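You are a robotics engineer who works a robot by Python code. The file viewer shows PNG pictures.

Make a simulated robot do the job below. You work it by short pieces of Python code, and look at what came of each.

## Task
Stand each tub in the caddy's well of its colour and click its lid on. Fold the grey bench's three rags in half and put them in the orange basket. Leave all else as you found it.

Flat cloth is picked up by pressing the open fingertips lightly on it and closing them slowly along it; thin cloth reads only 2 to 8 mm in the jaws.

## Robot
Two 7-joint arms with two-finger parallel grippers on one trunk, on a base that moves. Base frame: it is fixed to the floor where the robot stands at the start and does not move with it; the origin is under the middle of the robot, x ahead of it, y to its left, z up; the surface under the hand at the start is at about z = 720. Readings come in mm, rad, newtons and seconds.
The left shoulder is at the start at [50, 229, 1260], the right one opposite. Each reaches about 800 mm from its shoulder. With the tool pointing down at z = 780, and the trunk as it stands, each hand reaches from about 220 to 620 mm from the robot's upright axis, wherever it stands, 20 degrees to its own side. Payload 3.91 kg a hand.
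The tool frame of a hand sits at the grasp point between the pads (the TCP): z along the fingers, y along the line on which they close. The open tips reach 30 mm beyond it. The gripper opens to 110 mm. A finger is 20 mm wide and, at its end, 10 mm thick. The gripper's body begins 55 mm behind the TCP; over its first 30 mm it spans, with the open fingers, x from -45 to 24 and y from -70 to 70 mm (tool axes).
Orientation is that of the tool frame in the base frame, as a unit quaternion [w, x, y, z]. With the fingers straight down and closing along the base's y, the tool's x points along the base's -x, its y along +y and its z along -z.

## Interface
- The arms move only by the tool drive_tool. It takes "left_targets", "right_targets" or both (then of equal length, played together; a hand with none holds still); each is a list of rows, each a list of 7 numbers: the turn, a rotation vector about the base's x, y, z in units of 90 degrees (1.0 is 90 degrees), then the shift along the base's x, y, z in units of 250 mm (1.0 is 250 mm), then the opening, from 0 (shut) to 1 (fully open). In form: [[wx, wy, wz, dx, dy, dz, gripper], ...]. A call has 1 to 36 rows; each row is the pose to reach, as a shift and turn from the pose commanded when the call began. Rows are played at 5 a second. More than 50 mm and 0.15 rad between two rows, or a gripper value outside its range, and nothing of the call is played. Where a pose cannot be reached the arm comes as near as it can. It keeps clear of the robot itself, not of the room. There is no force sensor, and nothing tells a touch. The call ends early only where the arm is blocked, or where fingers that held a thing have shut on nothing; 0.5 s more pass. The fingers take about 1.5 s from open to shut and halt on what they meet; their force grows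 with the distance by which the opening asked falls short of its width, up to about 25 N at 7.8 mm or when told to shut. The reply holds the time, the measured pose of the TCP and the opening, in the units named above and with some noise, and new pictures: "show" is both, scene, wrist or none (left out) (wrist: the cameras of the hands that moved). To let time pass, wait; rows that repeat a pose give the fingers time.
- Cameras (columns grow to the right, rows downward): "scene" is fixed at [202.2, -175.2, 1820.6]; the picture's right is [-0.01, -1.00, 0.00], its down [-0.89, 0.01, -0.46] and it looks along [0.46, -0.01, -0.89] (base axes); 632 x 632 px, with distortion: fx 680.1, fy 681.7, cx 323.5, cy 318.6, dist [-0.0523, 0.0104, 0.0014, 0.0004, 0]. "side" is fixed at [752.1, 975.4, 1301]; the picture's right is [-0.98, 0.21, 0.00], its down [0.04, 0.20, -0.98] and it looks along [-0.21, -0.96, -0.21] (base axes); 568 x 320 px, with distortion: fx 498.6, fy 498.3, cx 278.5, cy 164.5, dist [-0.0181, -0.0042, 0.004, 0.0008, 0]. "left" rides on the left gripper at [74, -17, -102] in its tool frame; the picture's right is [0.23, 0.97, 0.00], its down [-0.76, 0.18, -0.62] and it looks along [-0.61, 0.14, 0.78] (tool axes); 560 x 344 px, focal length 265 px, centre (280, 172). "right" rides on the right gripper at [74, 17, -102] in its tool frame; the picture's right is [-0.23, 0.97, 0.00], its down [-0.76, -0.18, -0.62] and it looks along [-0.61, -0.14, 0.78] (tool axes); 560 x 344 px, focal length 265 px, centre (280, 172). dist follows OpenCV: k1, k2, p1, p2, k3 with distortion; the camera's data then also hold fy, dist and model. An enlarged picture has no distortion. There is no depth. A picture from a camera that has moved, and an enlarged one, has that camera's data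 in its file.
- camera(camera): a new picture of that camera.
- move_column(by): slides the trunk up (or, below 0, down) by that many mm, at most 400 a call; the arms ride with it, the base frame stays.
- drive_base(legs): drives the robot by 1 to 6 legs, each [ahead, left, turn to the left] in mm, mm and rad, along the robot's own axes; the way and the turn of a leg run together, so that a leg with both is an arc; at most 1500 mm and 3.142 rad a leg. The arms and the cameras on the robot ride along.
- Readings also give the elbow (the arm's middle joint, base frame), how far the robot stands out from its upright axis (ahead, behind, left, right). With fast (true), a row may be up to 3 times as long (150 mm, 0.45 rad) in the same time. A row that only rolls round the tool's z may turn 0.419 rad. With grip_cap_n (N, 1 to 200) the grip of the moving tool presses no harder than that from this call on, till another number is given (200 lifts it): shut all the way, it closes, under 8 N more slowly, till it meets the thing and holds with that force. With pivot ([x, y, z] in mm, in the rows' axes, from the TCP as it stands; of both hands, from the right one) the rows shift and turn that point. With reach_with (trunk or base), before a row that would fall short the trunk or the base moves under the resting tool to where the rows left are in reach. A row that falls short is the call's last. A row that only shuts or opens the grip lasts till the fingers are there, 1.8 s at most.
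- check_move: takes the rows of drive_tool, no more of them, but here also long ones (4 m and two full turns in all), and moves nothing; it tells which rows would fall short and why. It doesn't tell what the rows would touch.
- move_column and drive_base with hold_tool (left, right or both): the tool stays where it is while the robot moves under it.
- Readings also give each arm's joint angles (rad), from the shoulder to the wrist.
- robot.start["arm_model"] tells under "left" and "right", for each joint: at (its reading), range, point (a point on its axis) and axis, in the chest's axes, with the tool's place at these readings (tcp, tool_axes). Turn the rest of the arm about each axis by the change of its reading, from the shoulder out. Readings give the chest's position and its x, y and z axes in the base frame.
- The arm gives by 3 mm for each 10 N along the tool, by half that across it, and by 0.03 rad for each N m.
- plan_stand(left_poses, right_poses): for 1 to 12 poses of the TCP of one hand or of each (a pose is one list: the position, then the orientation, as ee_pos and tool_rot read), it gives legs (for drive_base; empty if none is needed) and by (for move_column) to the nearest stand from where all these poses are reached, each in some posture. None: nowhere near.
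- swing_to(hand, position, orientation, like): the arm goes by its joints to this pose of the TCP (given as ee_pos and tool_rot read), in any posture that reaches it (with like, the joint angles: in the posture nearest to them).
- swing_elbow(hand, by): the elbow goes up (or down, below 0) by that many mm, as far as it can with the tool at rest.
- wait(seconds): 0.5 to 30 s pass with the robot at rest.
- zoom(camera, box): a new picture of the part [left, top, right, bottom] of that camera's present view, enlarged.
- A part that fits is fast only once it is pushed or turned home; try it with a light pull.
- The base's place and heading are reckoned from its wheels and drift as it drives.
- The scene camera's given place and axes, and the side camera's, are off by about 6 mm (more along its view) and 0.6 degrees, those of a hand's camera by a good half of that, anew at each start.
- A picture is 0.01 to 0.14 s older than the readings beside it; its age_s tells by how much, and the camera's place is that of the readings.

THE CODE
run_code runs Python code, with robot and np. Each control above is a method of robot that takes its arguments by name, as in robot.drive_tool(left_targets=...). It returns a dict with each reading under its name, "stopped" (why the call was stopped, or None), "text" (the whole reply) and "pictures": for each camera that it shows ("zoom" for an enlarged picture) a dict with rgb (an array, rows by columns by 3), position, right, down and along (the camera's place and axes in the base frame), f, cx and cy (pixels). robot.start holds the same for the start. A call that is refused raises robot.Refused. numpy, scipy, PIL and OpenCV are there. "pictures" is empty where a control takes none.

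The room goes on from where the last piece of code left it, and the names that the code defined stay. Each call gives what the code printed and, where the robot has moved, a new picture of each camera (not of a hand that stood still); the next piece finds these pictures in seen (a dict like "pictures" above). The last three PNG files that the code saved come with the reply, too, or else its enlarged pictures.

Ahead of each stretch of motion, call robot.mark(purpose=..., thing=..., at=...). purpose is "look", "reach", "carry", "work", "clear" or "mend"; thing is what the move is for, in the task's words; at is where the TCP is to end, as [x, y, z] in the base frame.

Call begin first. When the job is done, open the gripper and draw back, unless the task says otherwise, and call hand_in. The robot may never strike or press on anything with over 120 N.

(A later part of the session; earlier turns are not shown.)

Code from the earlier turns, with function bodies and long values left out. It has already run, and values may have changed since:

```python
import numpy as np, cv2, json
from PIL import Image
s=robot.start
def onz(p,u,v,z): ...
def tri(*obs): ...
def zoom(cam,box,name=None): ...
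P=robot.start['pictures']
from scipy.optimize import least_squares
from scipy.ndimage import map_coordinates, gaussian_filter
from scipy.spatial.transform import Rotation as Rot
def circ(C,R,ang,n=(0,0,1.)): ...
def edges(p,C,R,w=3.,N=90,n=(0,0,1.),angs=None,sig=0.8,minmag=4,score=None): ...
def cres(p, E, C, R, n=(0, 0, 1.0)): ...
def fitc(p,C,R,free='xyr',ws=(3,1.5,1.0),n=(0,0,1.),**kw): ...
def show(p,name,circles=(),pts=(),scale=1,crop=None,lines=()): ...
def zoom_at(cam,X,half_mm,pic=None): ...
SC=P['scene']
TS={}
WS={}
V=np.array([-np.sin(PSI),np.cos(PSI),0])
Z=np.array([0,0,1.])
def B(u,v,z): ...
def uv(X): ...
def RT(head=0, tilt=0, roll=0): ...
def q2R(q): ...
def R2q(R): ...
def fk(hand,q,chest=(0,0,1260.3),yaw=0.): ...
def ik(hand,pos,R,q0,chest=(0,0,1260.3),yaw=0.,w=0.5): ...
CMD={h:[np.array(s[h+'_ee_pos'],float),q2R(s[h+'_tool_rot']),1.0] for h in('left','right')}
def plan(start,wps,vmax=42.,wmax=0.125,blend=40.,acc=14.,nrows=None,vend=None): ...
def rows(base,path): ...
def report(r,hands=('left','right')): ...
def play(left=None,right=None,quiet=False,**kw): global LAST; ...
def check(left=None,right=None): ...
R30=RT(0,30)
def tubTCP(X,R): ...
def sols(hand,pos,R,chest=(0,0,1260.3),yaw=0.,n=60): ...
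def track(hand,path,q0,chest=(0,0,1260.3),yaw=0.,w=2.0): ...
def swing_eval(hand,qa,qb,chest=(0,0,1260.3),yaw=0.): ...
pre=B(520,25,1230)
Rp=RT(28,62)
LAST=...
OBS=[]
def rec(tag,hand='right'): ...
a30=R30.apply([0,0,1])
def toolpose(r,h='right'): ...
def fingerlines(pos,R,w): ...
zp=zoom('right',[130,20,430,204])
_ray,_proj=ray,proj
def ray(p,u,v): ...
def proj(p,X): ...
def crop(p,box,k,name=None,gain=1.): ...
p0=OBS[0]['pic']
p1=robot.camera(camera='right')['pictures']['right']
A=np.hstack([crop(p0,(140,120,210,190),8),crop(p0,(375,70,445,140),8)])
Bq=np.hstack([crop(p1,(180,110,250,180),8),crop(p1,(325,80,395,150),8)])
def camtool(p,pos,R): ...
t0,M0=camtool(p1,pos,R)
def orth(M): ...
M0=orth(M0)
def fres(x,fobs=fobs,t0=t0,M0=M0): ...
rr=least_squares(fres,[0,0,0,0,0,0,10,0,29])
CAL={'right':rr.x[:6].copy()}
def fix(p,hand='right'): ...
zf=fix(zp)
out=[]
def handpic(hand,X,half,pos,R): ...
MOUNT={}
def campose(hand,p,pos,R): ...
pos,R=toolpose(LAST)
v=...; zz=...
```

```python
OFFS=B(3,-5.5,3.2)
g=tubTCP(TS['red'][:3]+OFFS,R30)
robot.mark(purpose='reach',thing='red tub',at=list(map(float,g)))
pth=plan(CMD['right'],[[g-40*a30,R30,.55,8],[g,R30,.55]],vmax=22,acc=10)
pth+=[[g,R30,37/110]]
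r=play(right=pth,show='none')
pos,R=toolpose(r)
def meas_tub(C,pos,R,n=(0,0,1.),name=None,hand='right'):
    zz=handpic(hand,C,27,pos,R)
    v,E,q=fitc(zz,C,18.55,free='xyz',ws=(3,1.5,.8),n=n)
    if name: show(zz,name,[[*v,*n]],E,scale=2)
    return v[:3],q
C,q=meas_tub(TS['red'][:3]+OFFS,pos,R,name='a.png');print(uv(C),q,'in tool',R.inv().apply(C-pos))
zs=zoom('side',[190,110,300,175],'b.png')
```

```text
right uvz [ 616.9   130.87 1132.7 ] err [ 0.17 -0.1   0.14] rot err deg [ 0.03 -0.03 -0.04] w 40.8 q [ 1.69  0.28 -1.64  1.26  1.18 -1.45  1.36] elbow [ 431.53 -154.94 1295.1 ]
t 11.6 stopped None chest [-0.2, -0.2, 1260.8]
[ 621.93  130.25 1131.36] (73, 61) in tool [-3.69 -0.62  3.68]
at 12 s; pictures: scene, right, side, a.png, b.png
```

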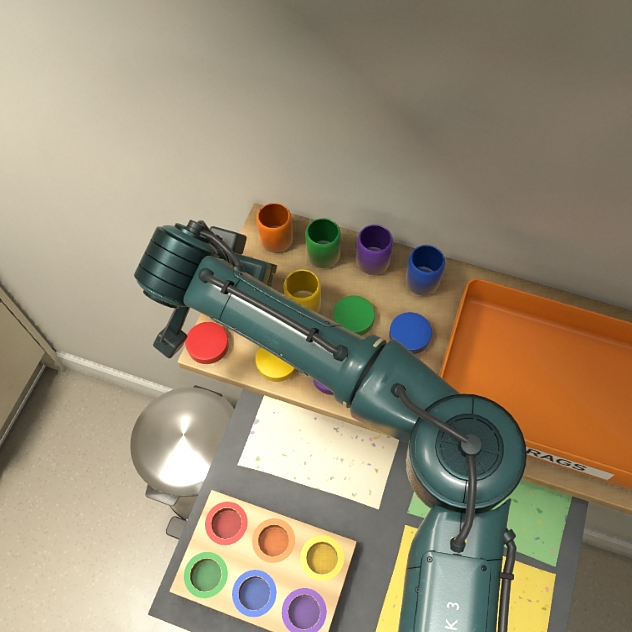

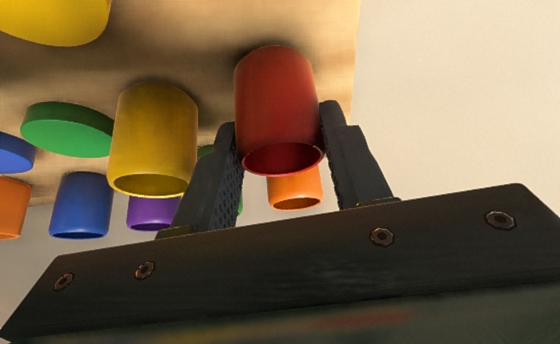

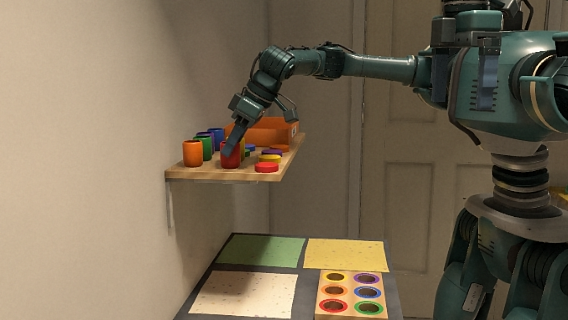

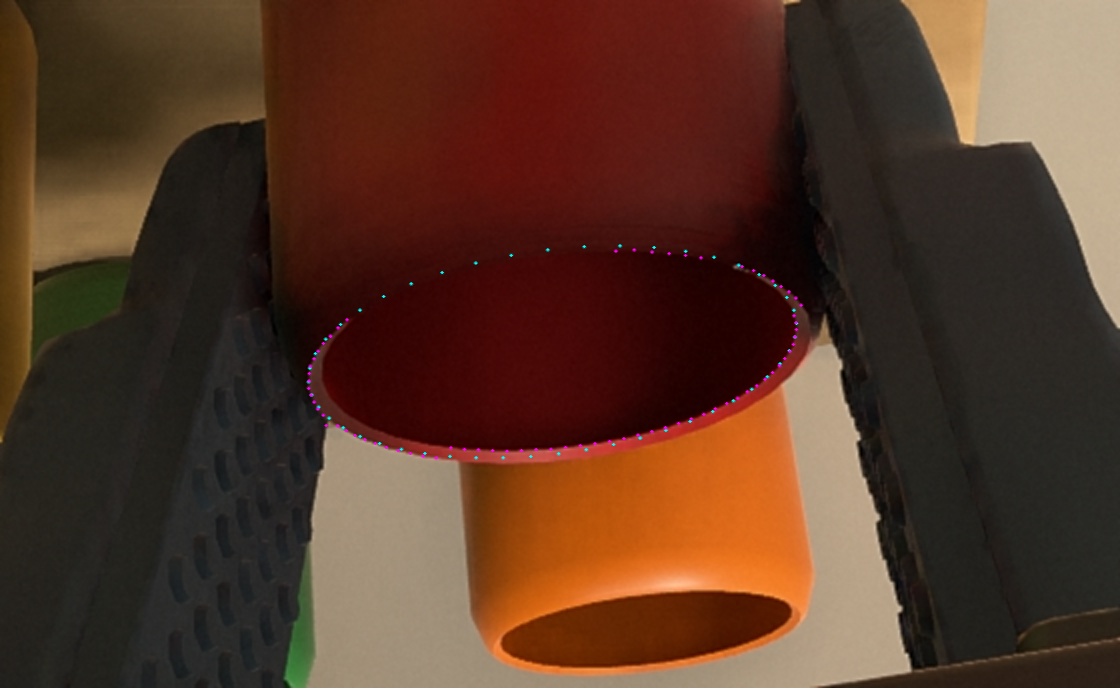

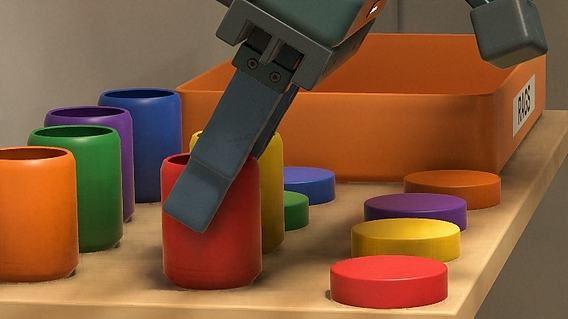

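```python
lum=lambda im:40*np.log(im.max(2)+12)
def meas_tub(C,pos,R,n=(0,0,1.),name=None,hand='right',ws=(3,1.5,.7)):
    zz=handpic(hand,C,27,pos,R)
    v,E,q=fitc(zz,C,18.55,free='xyz',ws=ws,n=n,score=lum,minmag=1.0)
    if name: show(zz,name,[[*v,*n]],E,scale=2)
    return v[:3],q
C,q=meas_tub(TS['red'][:3]+OFFS,pos,R,name='a.png');print(uv(C),q,'in tool',R.inv().apply(C-pos))
RW=R30
def wellTCP(c,off,R,h): return tubTCP(np.array([*WS[c][:2],747.5+58+h])+off,R)
hov=wellTCP('red',np.zeros(3),RW,14)
g0=CMD['right'][0];G=37/110
pth=plan(CMD['right'],[[g0+B(-8,0,52),R30,G,25],[B(425,uv(hov)[1]+5,1180),R30,G,70],[hov+B(0,0,110),RW,G,40],[hov,RW,G]],vend=10)
print(len(pth),check(right=pth))
for p_ in pth: print(uv(p_[0]).round(),end=' ')
```

```text
[ 626.36  130.22 1129.19] (76, 75) in tool [-6.45 -0.65  7.77]
18 every row is in reach
[ 615.  131. 1142.] [ 612.  131. 1164.] [ 592.  130. 1183.] [ 552.  127. 1183.] [ 511.  125. 1182.] [ 473.  122. 1179.] [ 443.  120. 1166.] [ 423.  119. 1141.] [ 413.  118. 1105.] [ 406.  117. 1065.] [ 400.  116. 1025.] [393. 115. 985.] [388. 115. 945.] [385. 114. 905.] [385. 114. 870.] [385. 114. 845.] [385. 114. 829.] [385. 114. 823.]
at 12 s; pictures: scene, side, a.png
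```

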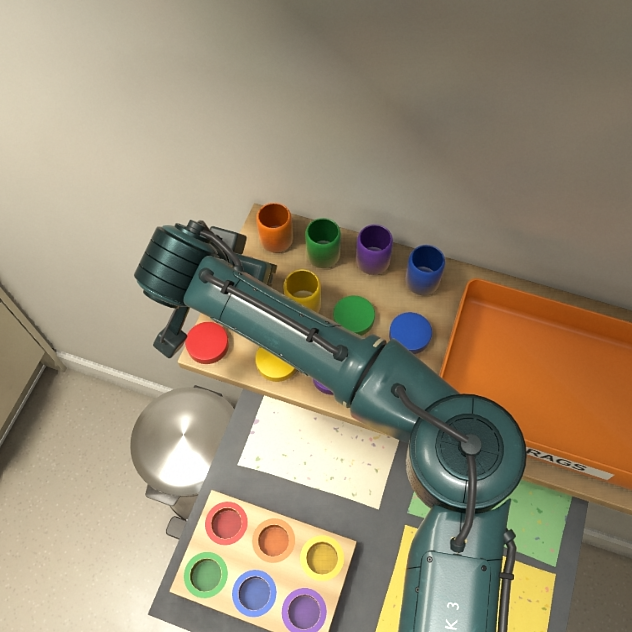

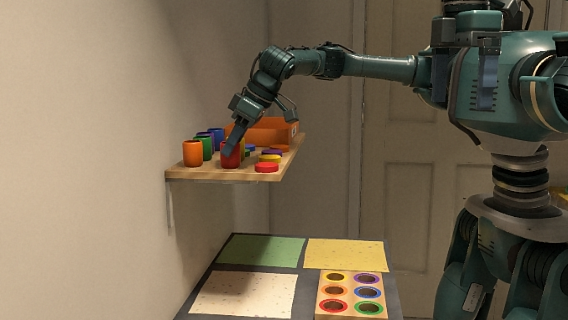

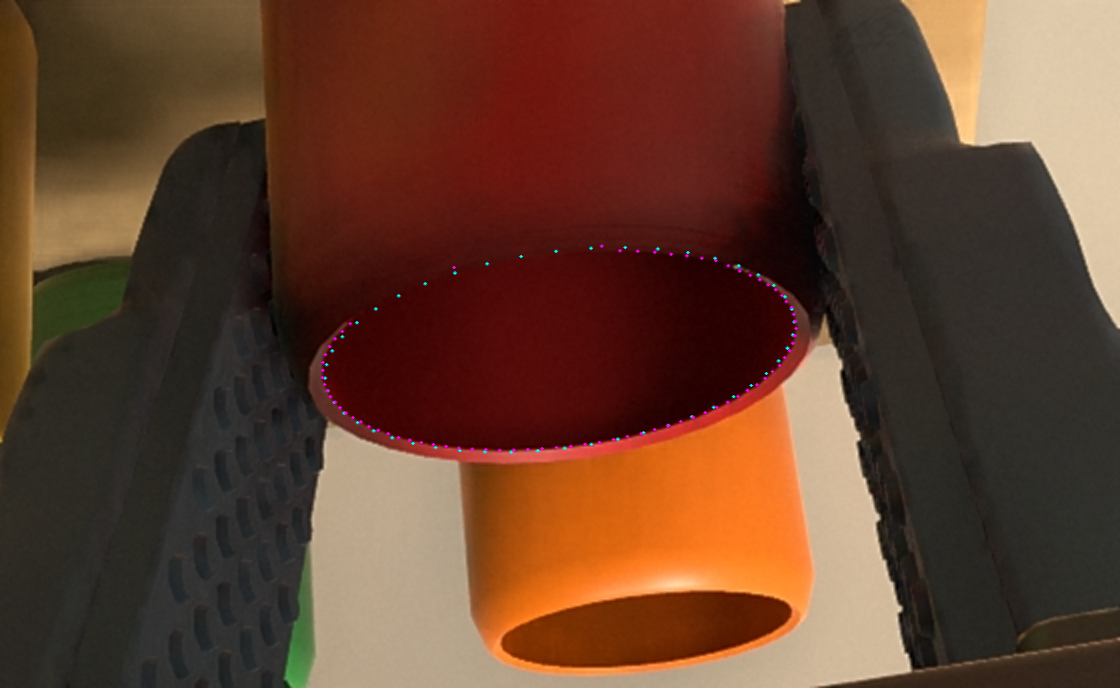

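```python
robot.mark(purpose='carry',thing='red tub into the red well',at=list(map(float,wellTCP('red',np.zeros(3),RW,-20))))
r=play(right=pth,show='none')
pos,R=toolpose(r)
Ct,q=meas_tub(pos+R.apply([-6.45,-.65,7.77]),pos,R);print('tub',uv(Ct),q,'in tool',R.inv().apply(Ct-pos))
zz=handpic('right',WS['red'][:3]+15*Z,60,pos,R)
show(zz,'a.png',[WS['red'],[*(Ct-56*Z),21]],scale=2)
zs=zoom('side',[290,250,414,320]);show(zs,'b.png',scale=2)
zc=zoom_at('scene',WS['red'][:3],90,SC);show(zc,'c.png')
```

```text
right uvz [384.51 114.09 823.5 ] err [-0.36 -0.06  0.14] rot err deg [-0.24 -0.09  0.01] w 40.8 q [ 1.2   0.13 -2.09  1.64  0.65 -1.38  2.24] elbow [ 401.04 -120.52 1139.  ]
t 15.7 stopped None chest [-0.2, -0.2, 1260.4]
tub [393.14 113.6  820.3 ] (70, 69) in tool [-5.85 -0.48  7.1 ]
at 16 s; pictures: scene, right, side, a.png, b.png, c.png
```

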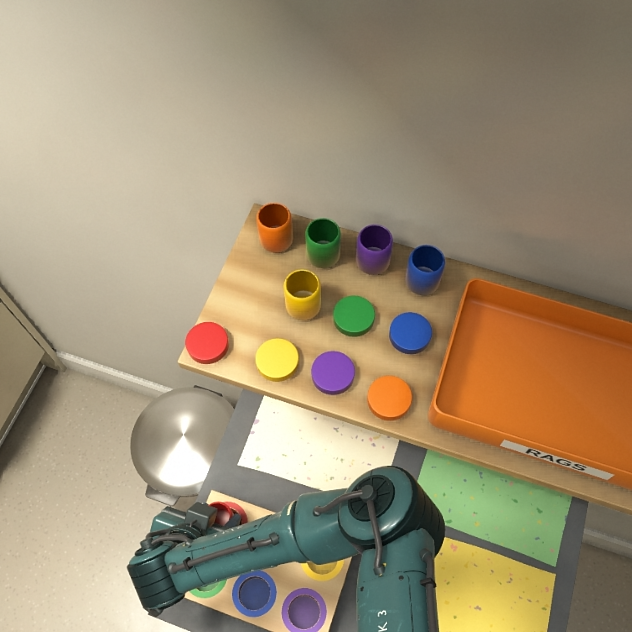

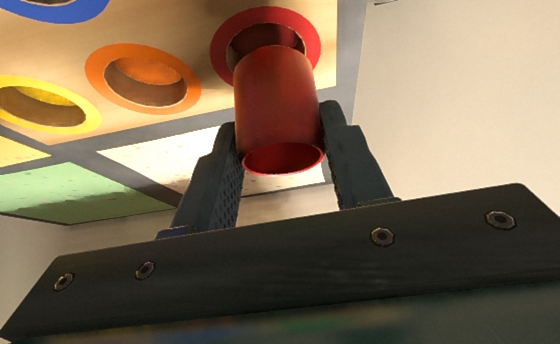

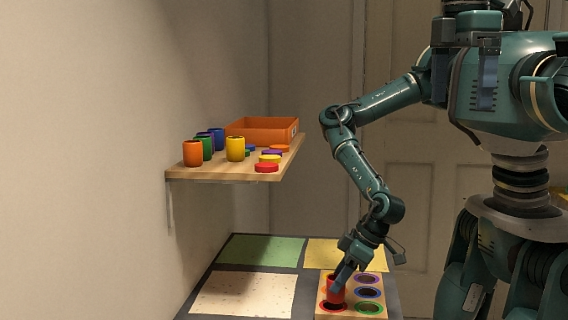

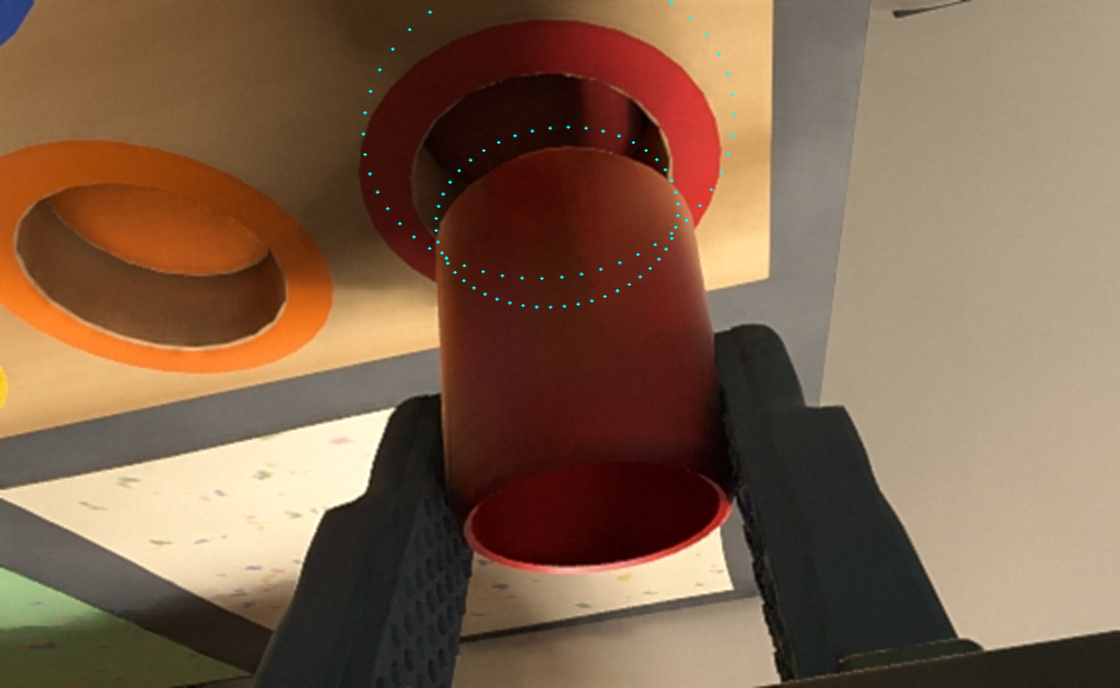

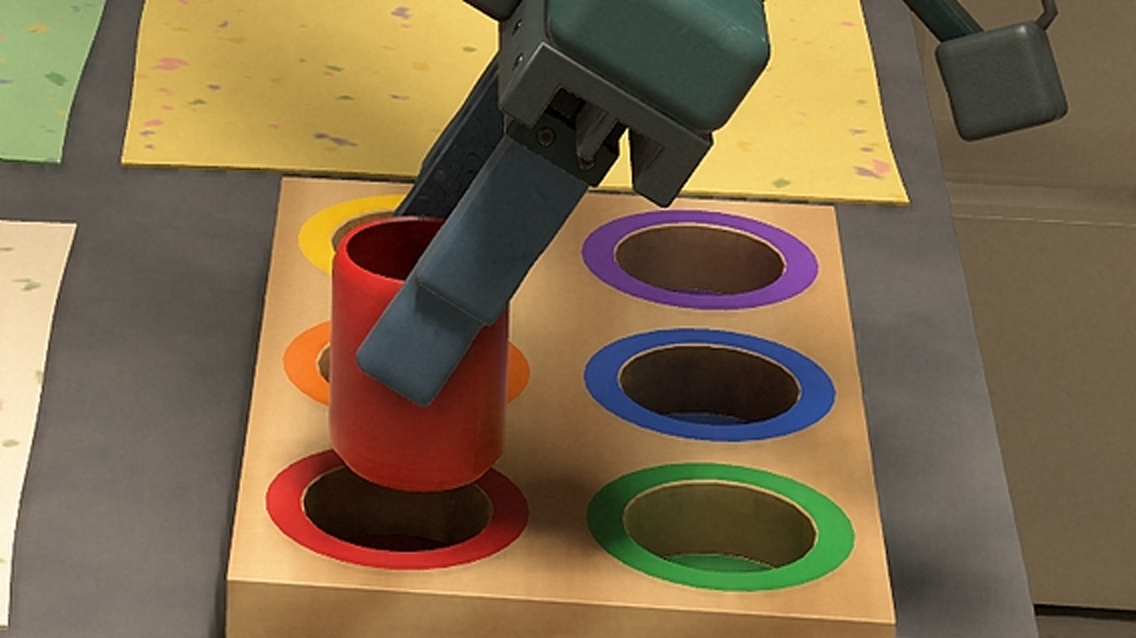

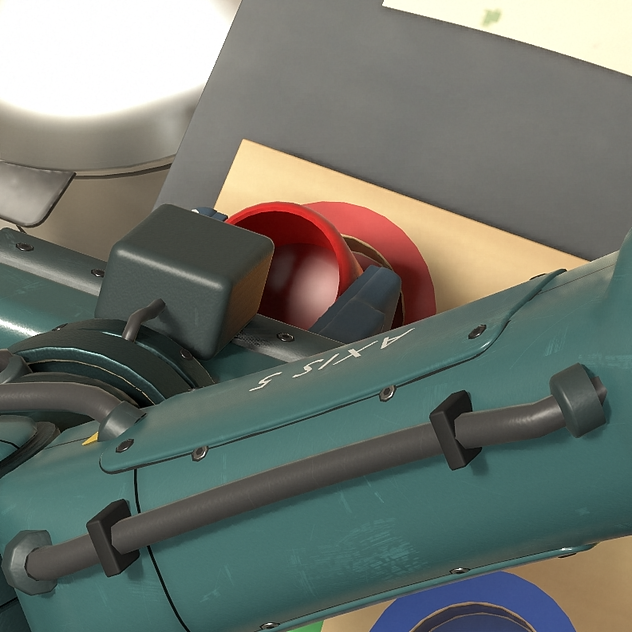

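```python
def sat(im): return -100*(im.max(2)-im.min(2))/(im.max(2)+15)
def chroma_edges(p,C,R,w,**kw):
    q=dict(p);im=p['rgb'].astype(float);q['rgb']=255*im/(im.sum(2,keepdims=True)+20)
    return edges(q,C,R,w,minmag=1.5,**kw)
def fit_wells(cols,off,pos,R,hand='right',name=None,ws=(4,1.5,.8)):
    pics={c:handpic(hand,WS[c][:3]+off,38,pos,R) for c in cols}
    x=np.r_[off,0,0,0];C0=WS[cols[0]][:3]
    def cen(x,c): return C0+x[:3]+Rot.from_rotvec(np.radians(x[3:])).apply(WS[c][:3]-C0)
    nrm=lambda x:Rot.from_rotvec(np.radians(x[3:])).apply(Z)
    for w in ws:
        Es={c:chroma_edges(pics[c],cen(x,c),33.,w,n=nrm(x)) for c in cols}
        def f(x): return np.concatenate([cres(pics[c],Es[c],cen(x,c),33.,nrm(x)) for c in cols if len(Es[c])>5]+[x[3:]*.15])
        r_=least_squares(f,x,loss='cauchy',f_scale=.2);x=r_.x
    if name: show(pics[cols[0]],name,[[*cen(x,cols[0]),33,*nrm(x)]],Es[cols[0]],scale=2)
    return x,{c:(len(Es[c]),int((abs(cres(pics[c],Es[c],cen(x,c),33.,nrm(x)))<.3).sum())) for c in cols if len(Es[c])>5}
# first guess from picked ring centres
o_,d_=ray(zz,270,84);g_=o_+d_*np.linalg.norm(WS['red'][:3]-o_)*1.03-WS['red'][:3];print(uv(g_))
for cols in (['red'],['red','orange'],['red','orange','yellow'],['red','orange','yellow','blue']):
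    x,q=fit_wells(cols,g_,pos,R,name='a.png');print(cols,uv(x[:3]),x[3:],q)
# side camera: wells
for c in ('red','green','blue','purple'):
    o_,d_=ray(zs,*{'red':(198,253),'green':(360,262),'blue':(355,192),'purple':(350,129)}[c])
    v,E,q=fitc(zs,onz(zs,*{'red':(198,253),'green':(360,262),'blue':(355,192),'purple':(350,129)}[c],747.5),33,free='xy',ws=(3,1.5,1));print(c,uv(v[:3]),uv(v[:3]-WS[c][:3]),q)
for nm,pp in (('top l',(331/2,270/2)),('bot l',(328/2,430/2)),('bot r',(505/2,440/2)),('top r',(510/2,310/2))):
    o_,d_=ray(zs,*pp);X=o_+d_*((114-o_@V)/(d_@V));print(nm,uv(X))
```

```text
[ 4.75 -3.05 -2.24]
['red'] [ 5.08 -3.17  2.35] [0.62 0.02 0.  ] {'red': (64, 62)}
['red', 'orange'] [ 5.04 -3.16  2.4 ] [ 0.6   0.06 -0.8 ] {'red': (65, 62), 'orange': (90, 90)}
['red', 'orange', 'yellow'] [ 5.03 -3.15  2.4 ] [ 0.6   0.16 -0.86] {'red': (67, 64), 'orange': (90, 90), 'yellow': (64, 64)}
['red', 'orange', 'yellow', 'blue'] [ 5.04 -3.15  2.39] [ 0.58  0.13 -0.87] {'red': (64, 62), 'orange': (90, 90), 'yellow': (64, 64), 'blue': (23, 23)}
red [389.27 113.97 747.5 ] [-3.56 -0.3   0.  ] (72, 71)
green [309.16 113.69 747.5 ] [-3.31 -0.23  0.  ] (90, 90)
blue [308.92  35.63 747.5 ] [-3.8   0.04  0.  ] (90, 90)
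purple [308.69 -42.39 747.5 ] [-4.3  0.3  0. ] (90, 89)
top l [406.69 114.   809.6 ]
bot l [406.58 114.   766.37]
bot r [362.47 114.   766.69]
top r [362.2  114.   801.72]
at 16 s; pictures: a.png
```

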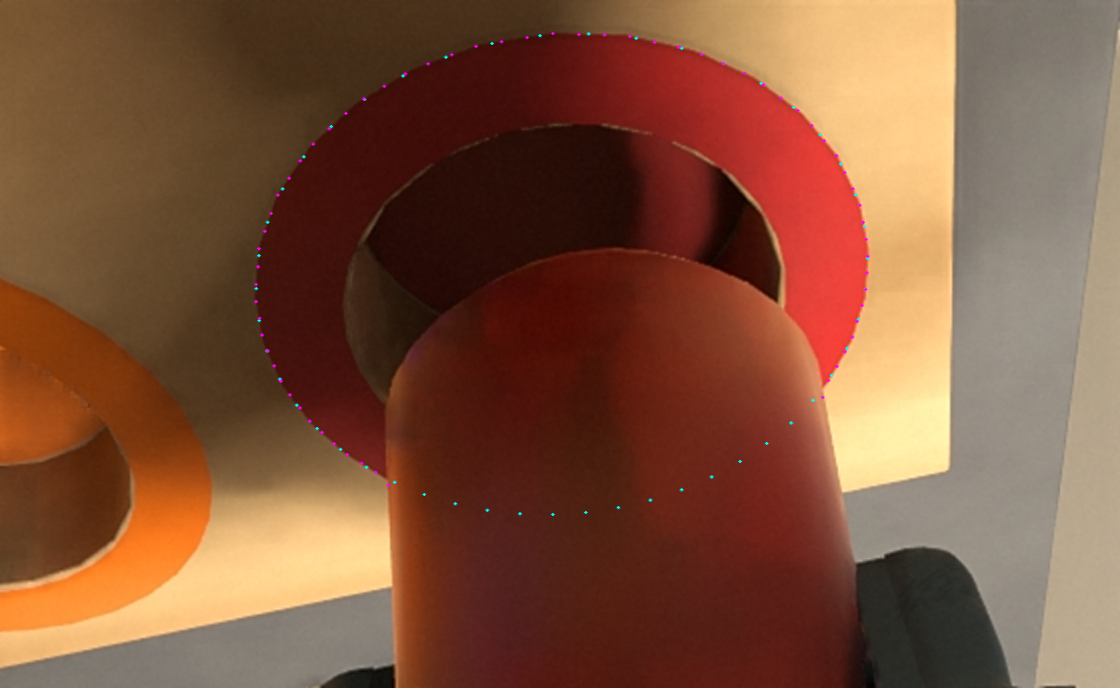

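```python
def silh(p,C,Rr,hs,w=2.5,n=Z):
    """edge points on both outlines of an upright cylinder (top centre C) at depths hs below the top"""
    img=gaussian_filter(p['rgb'].astype(float),(.8,.8,0));H,W=img.shape[:2];out=[]
    for h in hs:
        c=C-h*n;d=c-p['position'];d=d-(d@n)*n;D=np.linalg.norm(d);d/=D;e=np.cross(n,d)
        for sg in(-1,1):
            nn=sg*e*np.sqrt(1-(Rr/D)**2)-d*Rr/D
            ss=np.arange(-w,w,.02);pts=proj(p,c+np.outer(Rr+ss,nn))
            if pts.min()<1 or pts[:,0].max()>W-2 or pts[:,1].max()>H-2: continue
            prof=np.stack([map_coordinates(img[...,k],[pts[:,1],pts[:,0]],order=1) for k in range(3)],1)
            g=np.linalg.norm(np.gradient(gaussian_filter(prof,(4,0)),axis=0),axis=1);i=g.argmax()
            out.append((h,sg,ss[i],g[i]*50,*pts[i]))
    return np.array(out)
def tub_outline(Ct,pos,R,hand='right',name=None):
    zz=handpic(hand,Ct-35*Z,36,pos,R);o=silh(zz,Ct,22.,np.arange(30,50,2.))
    l=np.median(o[o[:,1]==1][:,2]);r_=np.median(o[o[:,1]==-1][:,2])
    if name: show(zz,name,pts=o[:,4:6],scale=2)
    return (l-r_)/2,22+(l+r_)/2,o
dv,rad,o=tub_outline(Ct,pos,R,name='a.png');print(dv,rad);print(o[:,:4])
# depth of the well from the orange well's floor
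x,q=fit_wells(['red','orange','yellow'],g_,pos,R);Co=WS['orange'][:3]+x[:3]+Rot.from_rotvec(np.radians(x[3:])).apply(WS['orange'][:3]-WS['red'][:3])-(WS['orange'][:3]-WS['red'][:3])
zz=handpic('right',Co,38,pos,R)
show(zz,'b.png',[[*Co,23.3],[*(Co-20*Z),23.3],[*(Co-24*Z),23.3]],scale=2)
```

```text
0.5250000000000005 22.015
[[ 30.    -1.    -0.52 102.05]
 [ 30.     1.     0.26  92.81]
 [ 32.    -1.    -0.44 230.69]
 [ 32.     1.     0.06  80.24]
 [ 34.    -1.    -0.48 259.54]
 [ 34.     1.     0.06  87.2 ]
 [ 36.    -1.    -0.46 294.18]
 [ 36.     1.     0.46 241.29]
 [ 38.    -1.    -0.54 264.95]
 [ 38.     1.     0.56 247.74]
 [ 40.    -1.    -0.5  211.99]
 [ 40.     1.     0.52 253.56]
 [ 42.    -1.    -0.54 160.18]
 [ 42.     1.     0.6  246.03]
 [ 44.    -1.    -0.6  104.32]
 [ 44.     1.     0.58 177.31]
 [ 46.    -1.     1.46  88.31]
 [ 46.     1.     0.66 143.77]
 [ 48.    -1.    -0.62  47.89]
 [ 48.     1.     0.76 103.79]]
at 16 s; pictures: a.png, b.png
```

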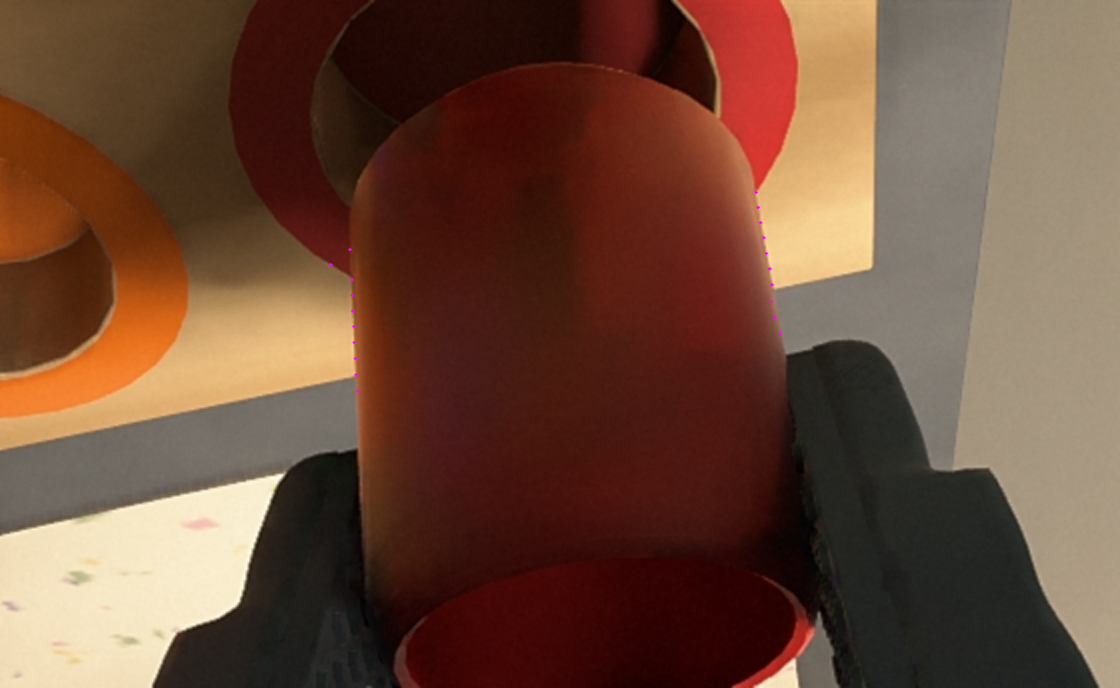

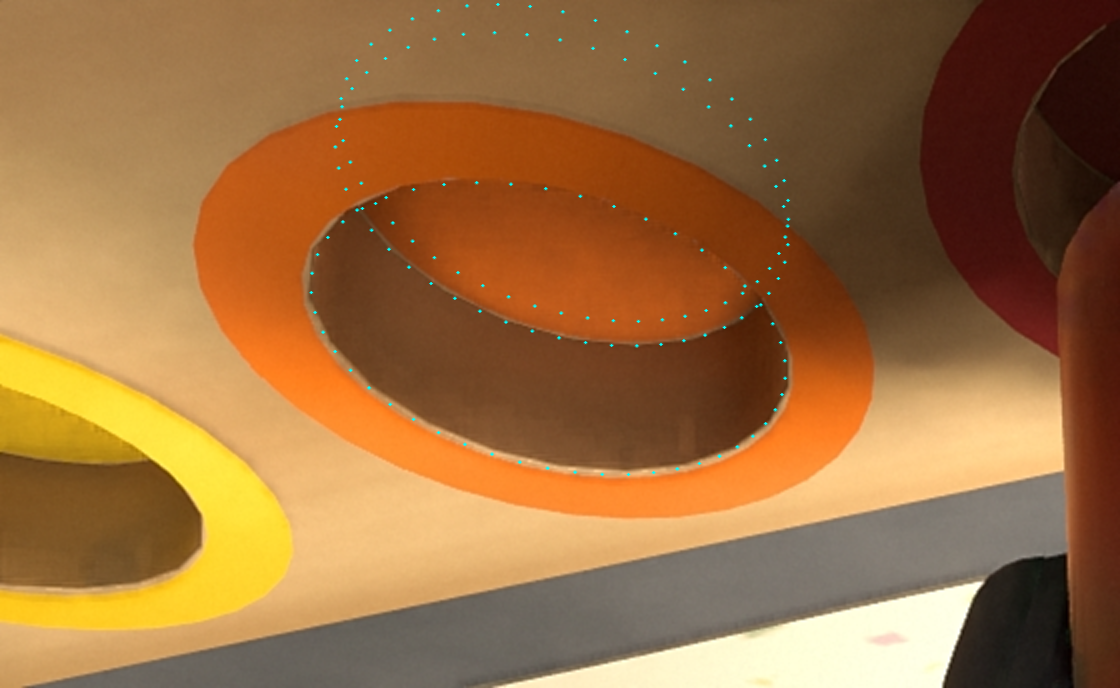

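```python
def seat_target(c,x,Ct,pos,hand='right',depth=38.3):
    n=Rot.from_rotvec(np.radians(x[3:])).apply(Z)
    d=WS[c][:3]+x[:3]+depth*n-Ct
    return d,n
d,n=seat_target('red',x,Ct,pos);print(uv(d),n)
tgt=pos+d
pth=plan(CMD['right'],[[tgt+25*n,RW,G,3],[tgt,RW,G]],vmax=9,acc=7,vend=5)
print([uv(p_[0]).round(1) for p_ in pth])
r=play(right=pth,show='none')
pos,R=toolpose(r)
Ct,q=meas_tub(pos+R.apply([-6,-.5,7.3]),pos,R);print('tub',uv(Ct),q,'in tool',R.inv().apply(Ct-pos))
x,q=fit_wells(['red','orange','yellow'],x[:3],pos,R);print(uv(x[:3]),x[3:],q,'rest',uv(seat_target('red',x,Ct,pos)[0]))
zs=zoom('side',[290,250,414,320]);show(zs,'b.png',scale=2)
```

```text
[  4.96  -2.82 -32.1 ] [ 0.   -0.01  1.  ]
[array([386.9, 112.9, 820.4]), array([389.6, 111.1, 814.4]), array([389.6, 111.1, 807.3]), array([389.5, 111.2, 800.1]), array([389.5, 111.3, 793.8]), array([389.5, 111.3, 791.4])]
right uvz [389.28 111.25 791.7 ] err [-0.19  0.05  0.3 ] rot err deg [-0.21 -0.1  -0.1 ] w 40.8 q [ 1.13  0.12 -2.11  1.54  0.6  -1.32  2.23] elbow [ 391.21 -120.71 1119.9 ]
t 17.2 stopped None chest [-0.2, -0.2, 1260.4]
tub [397.82 110.79 788.53] (74, 68) in tool [-5.79 -0.44  7.04]
[ 5.21 -3.33  2.56] [ 0.63  0.15 -0.98] {'red': (71, 64), 'orange': (90, 90), 'yellow': (56, 56)} rest [ 0.45 -0.21 -0.17]
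at 17 s; pictures: scene, right, side, b.png
```

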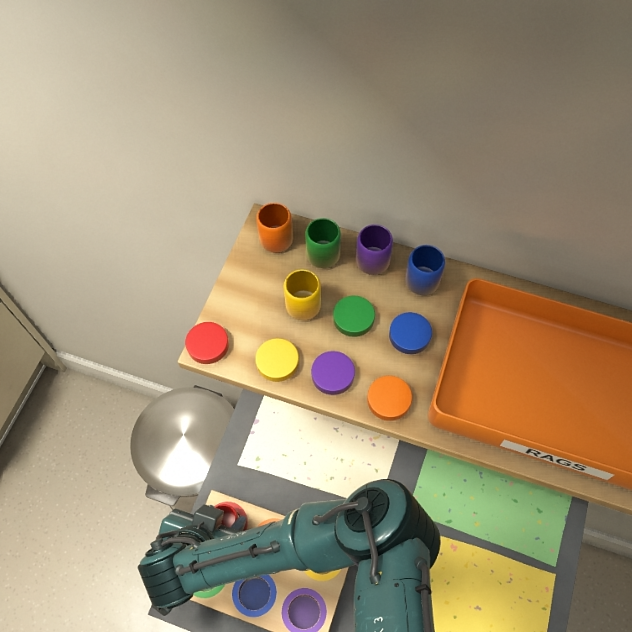

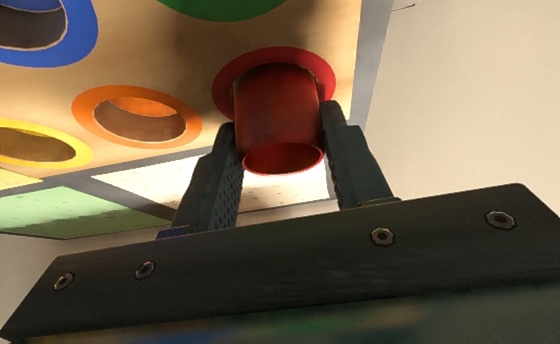

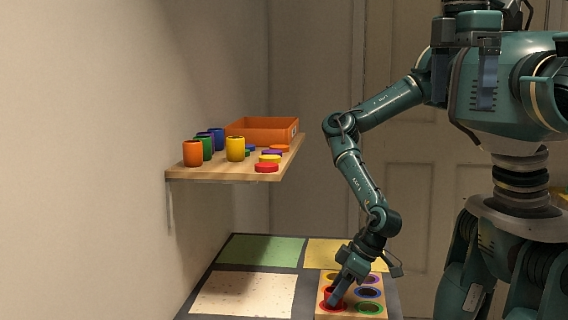

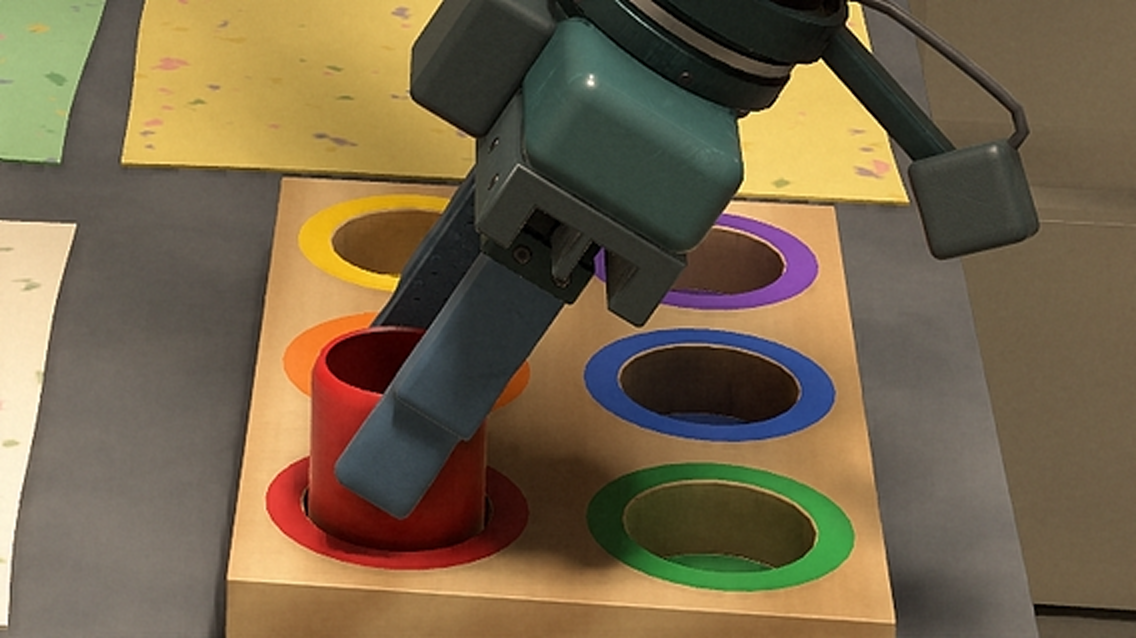

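```python
OPEN=.55
WOFF={'red':x.copy()}
def to_tub(c,prev,off,op=OPEN):
    p0,R0_,_=CMD['right']
    robot.mark(purpose='clear',thing=prev+' tub',at=list(map(float,p0+60*Z)))
    play(right=[[p0,R0_,op]],show='none',quiet=True)
    g=tubTCP(TS[c][:3]+off,R30);hv=g-52*a30
    vm=(uv(p0)[1]+uv(hv)[1])/2
    robot.mark(purpose='reach',thing=c+' tub',at=list(map(float,g)))
    wp=[[p0+B(0,0,60),R0_,op,25],[B(410,vm,990),R30,op,60],[B(430,uv(hv)[1],1195),R30,op,70],[hv+B(-25,0,14),R30,op,15],[hv,R30,op]]
    pth=plan(CMD['right'],wp,vend=11)
    t=check(right=pth)
    if 'every row' not in t: print(t);return None
    r=play(right=pth,show='none');pos,R=toolpose(r)
    C,q=meas_tub(TS[c][:3]+off,pos,R,name='a.png');print(c,'offset',uv(C-TS[c][:3]),q)
    return C
C=to_tub('yellow','red',B(4,-5.5,3.2))
```

```text
right uvz [ 596.55   58.15 1177.7 ] err [-0.29  0.05  0.11] rot err deg [ 0.18  0.06 -0.13] w 60.9 q [ 1.8   0.52 -1.64  1.56  1.26 -1.52  1.39] elbow [ 428.04 -232.99 1323.2 ]
t 21.7 stopped None chest [-0.1, -0.2, 1260.8]
yellow offset [ 3.41 -4.58  3.57] (90, 90)
at 22 s; pictures: scene, right, side, a.png
```

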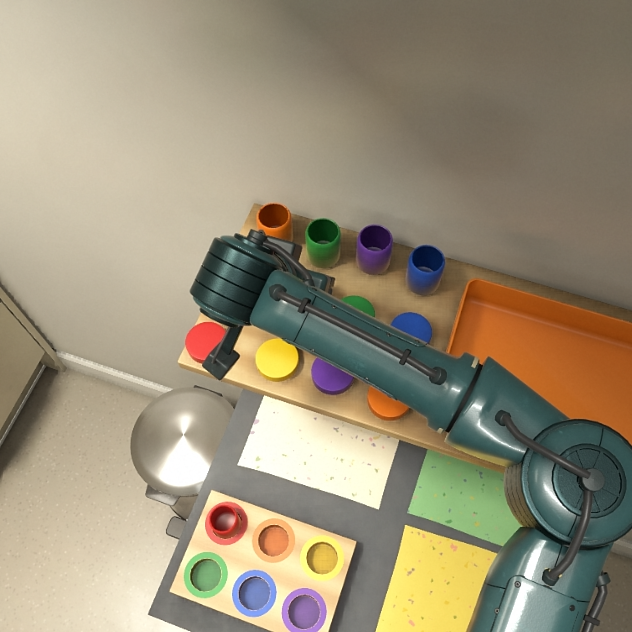

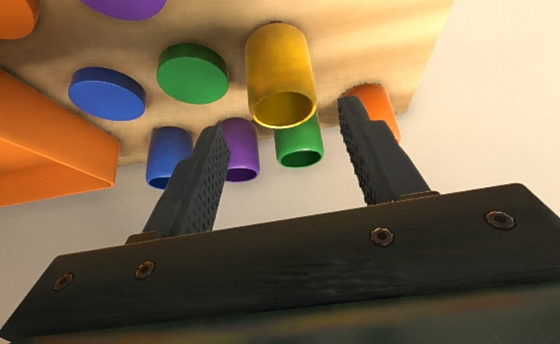

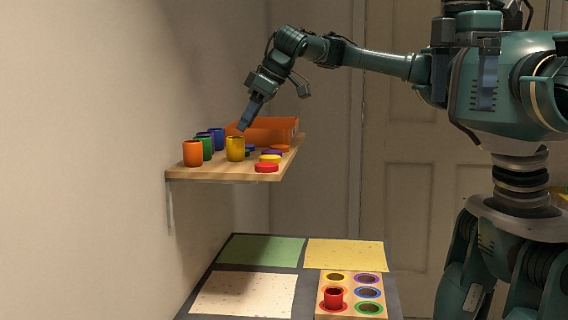

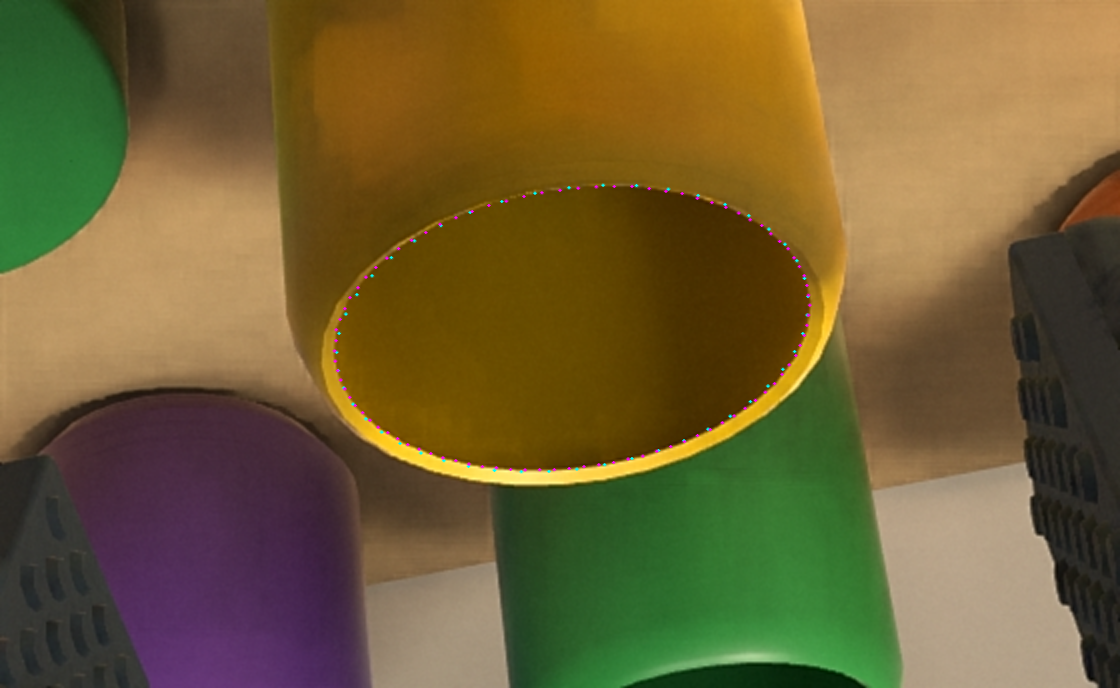

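```python
INH=np.array([-5.,-.5,7.3])
def pick_tub(c,C,woff,Rw,op=OPEN):
    g=tubTCP(C+B(0,.5,0),R30)
    robot.mark(purpose='reach',thing=c+' tub',at=list(map(float,g)))
    pth=plan(CMD['right'],[[g-40*a30,R30,op,8],[g,R30,op]],vmax=22,acc=10)+[[g,R30,G]]
    r=play(right=pth,show='none',quiet=True);print('width',r['right_width'],r['stopped'])
    if not 39<r['right_width']<44: return None
    hov=wellTCP(c,woff,Rw,13)
    robot.mark(purpose='carry',thing=c+' tub into the '+c+' well',at=list(map(float,hov-33*Z)))
    vm=uv(g)[1]+.6*(uv(hov)[1]-uv(g)[1])
    wp=[[g+B(-8,0,52),R30,G,25],[B(428,vm,1183),R30,G,70]]
    if uv(hov)[0]<350: wp+=[[B(405,uv(hov)[1],1010),Rw,G,60]]
    wp+=[[hov+B(0,0,90),Rw,G,40],[hov,Rw,G]]
    pth=plan(CMD['right'],wp,vend=10)
    t=check(right=pth)
    if 'every row' not in t: print(t);return None
    r=play(right=pth,show='none')
    return look_well(c,woff)
def look_well(c,woff,others=None):
    pos,R=toolpose(LAST)
    Ct,q=meas_tub(pos+R.apply(INH),pos,R,name='b.png');print('tub',uv(Ct),q,'in tool',R.inv().apply(Ct-pos))
    x,q=fit_wells([c]+(others or []),woff,pos,R,name='a.png');print('well',uv(x[:3]),x[3:],q)
    dv,rad,o=tub_outline(Ct,pos,R);print('outline',dv,rad)
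    d,n=seat_target(c,x,Ct,pos);print('shift',uv(d))
    zs=zoom('side',[290,240,432,320]);show(zs,'c.png',scale=2)
    return pos+d,n,x
res=pick_tub('yellow',C,B(3.5,-3,2.4),R30)
```

```text
width 40.8 None
right uvz [388.4  -45.81 824.8 ] err [-0.61 -0.23  0.04] rot err deg [-0.13  0.   -0.32] w 40.8 q [ 1.16  0.63 -2.16  2.04  0.34 -1.36  2.24] elbow [ 403.57 -276.13 1146.  ]
t 28.3 stopped None chest [-0.2, -0.2, 1259.9]
tub [396.17 -46.2  821.67] (71, 69) in tool [-5.16 -0.34  6.6 ]
well [ 5.27 -2.8   2.17] [ 0.42 -0.17  0.  ] {'yellow': (53, 51)}
outline 0.28000000000000025 22.03
shift [  2.48   0.72 -33.7 ]
at 28 s; pictures: scene, right, side, b.png, a.png, c.png
```

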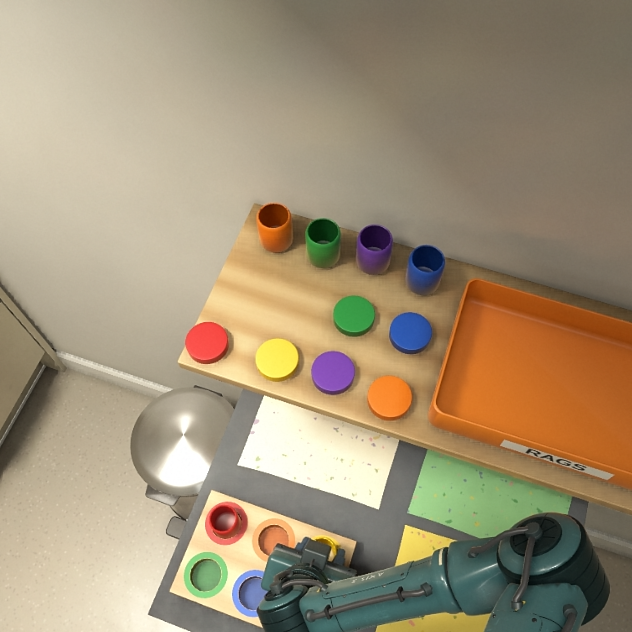

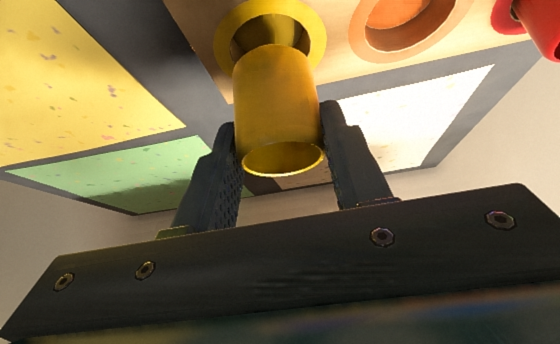

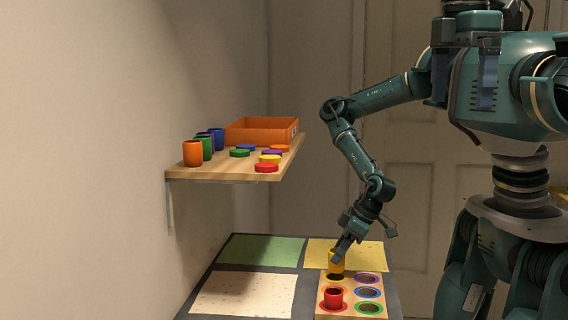

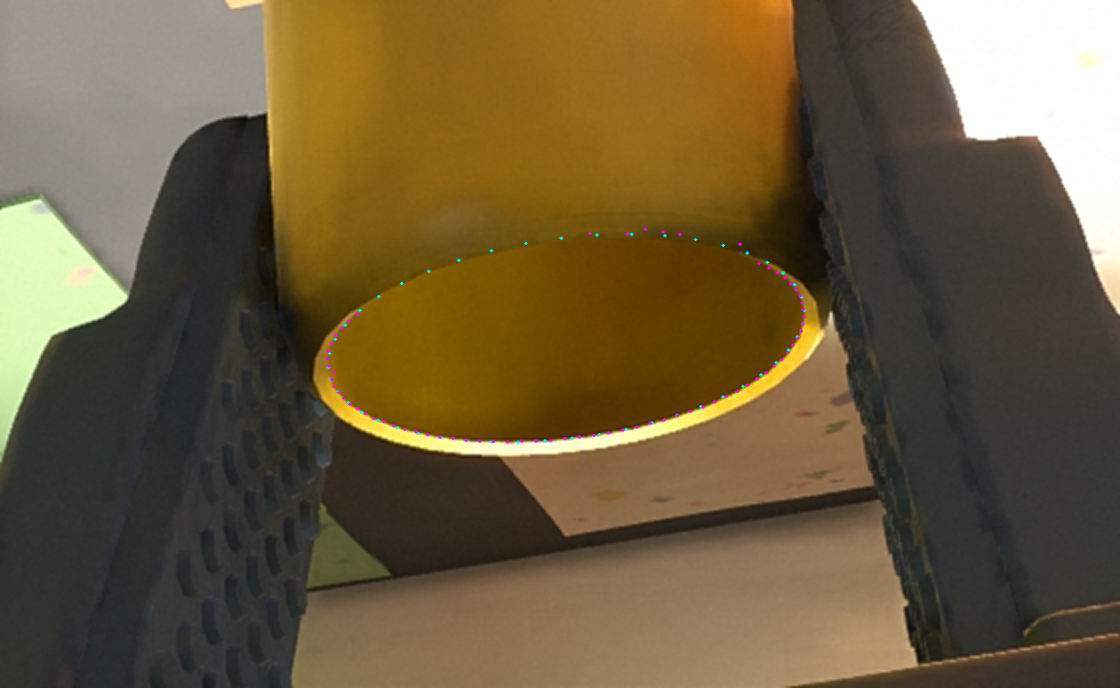

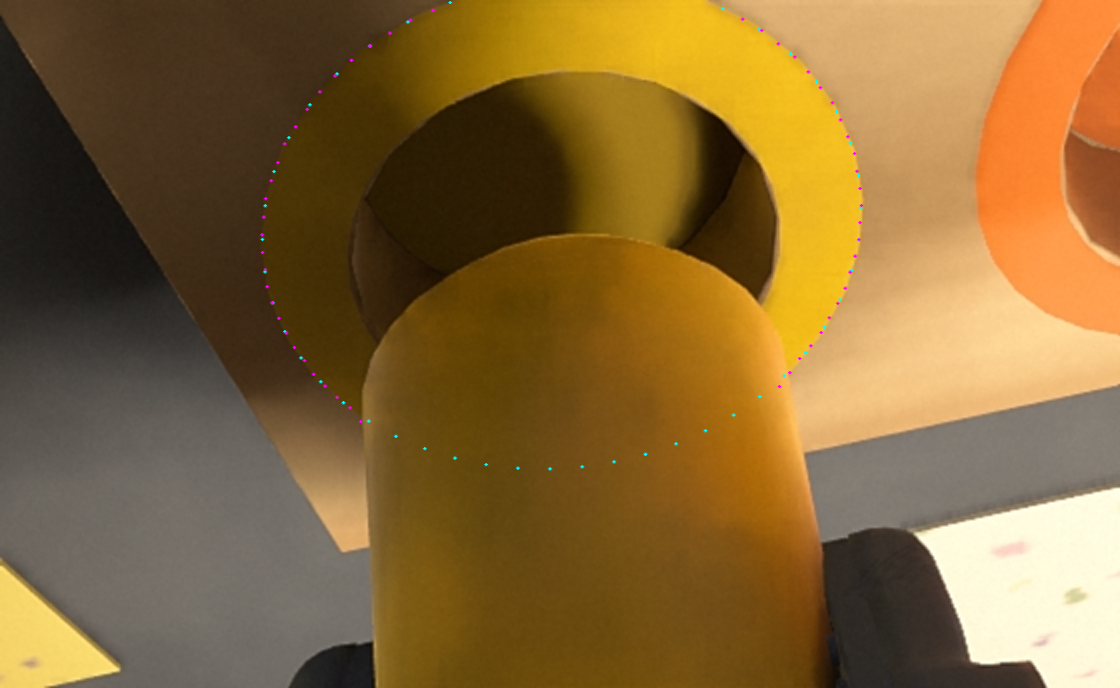

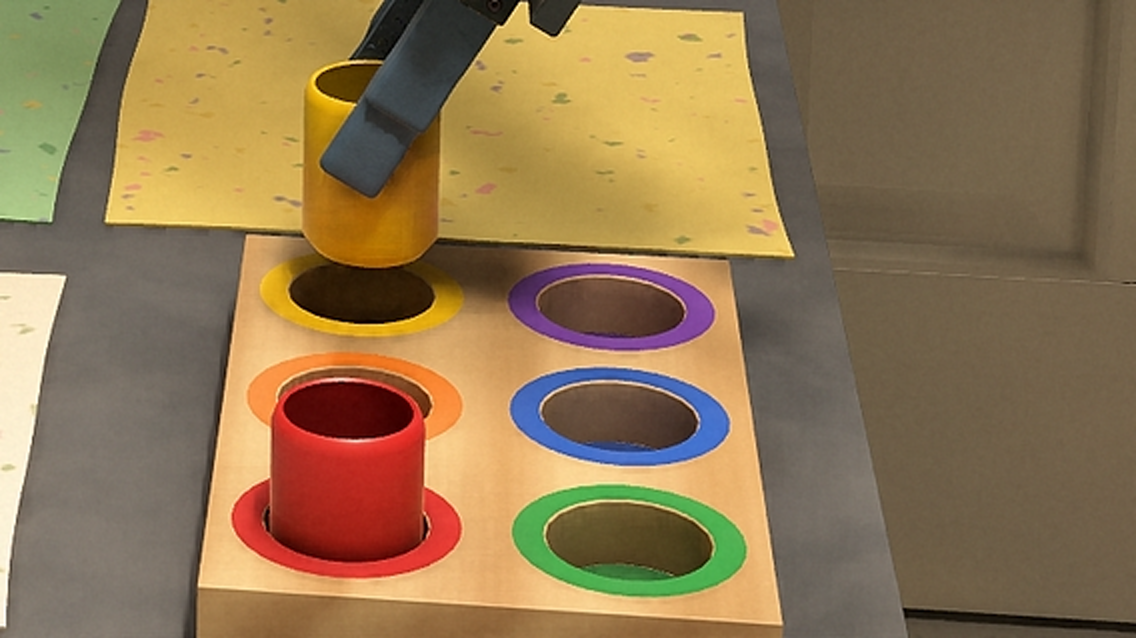

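```python
def seat(c,res):
    tgt,n,x=res;Rw=CMD['right'][1]
    pth=plan(CMD['right'],[[tgt+25*n,Rw,G,3],[tgt,Rw,G]],vmax=9,acc=7,vend=5)
    r=play(right=pth,show='none')
    pos,R=toolpose(r)
    Ct,q=meas_tub(pos+R.apply(INH),pos,R);x,q2=fit_wells([c],x[:3],pos,R)
    d=seat_target(c,x,Ct,pos)[0];print('in tool',R.inv().apply(Ct-pos),q,'well',uv(x[:3]),q2,'rest',uv(d))
    WOFF[c]=x
    return np.abs(d).max()<1.8 and not r['stopped']
if seat('yellow',res):
    C=to_tub('orange','yellow',B(4.5,-6,3.2))
```

```text
right uvz [390.46 -44.74 790.7 ] err [-0.27  0.48 -0.4 ] rot err deg [-0.13  0.   -0.32] w 40.8 q [ 1.1   0.59 -2.17  1.93  0.3  -1.3   2.26] elbow [ 398.07 -267.49 1129.  ]
t 29.7 stopped None chest [-0.2, -0.2, 1260.2]
in tool [-5.46 -0.4   6.93] (71, 70) well [ 5.31 -3.13  2.1 ] {'yellow': (62, 58)} rest [ 0.07 -0.64  0.46]
right uvz [ 679.27  126.01 1177.5 ] err [ 0.67  0.44 -0.09] rot err deg [-0.12  0.14  0.16] w 60.9 q [ 1.73  0.18 -1.59  0.89  1.23 -1.43  1.08] elbow [ 424.16 -125.79 1308.2 ]
t 34.9 stopped None chest [-0.2, -0.1, 1260.0]
orange offset [ 3.66 -5.08  3.77] (90, 90)
at 35 s; pictures: scene, right, side, a.png
```

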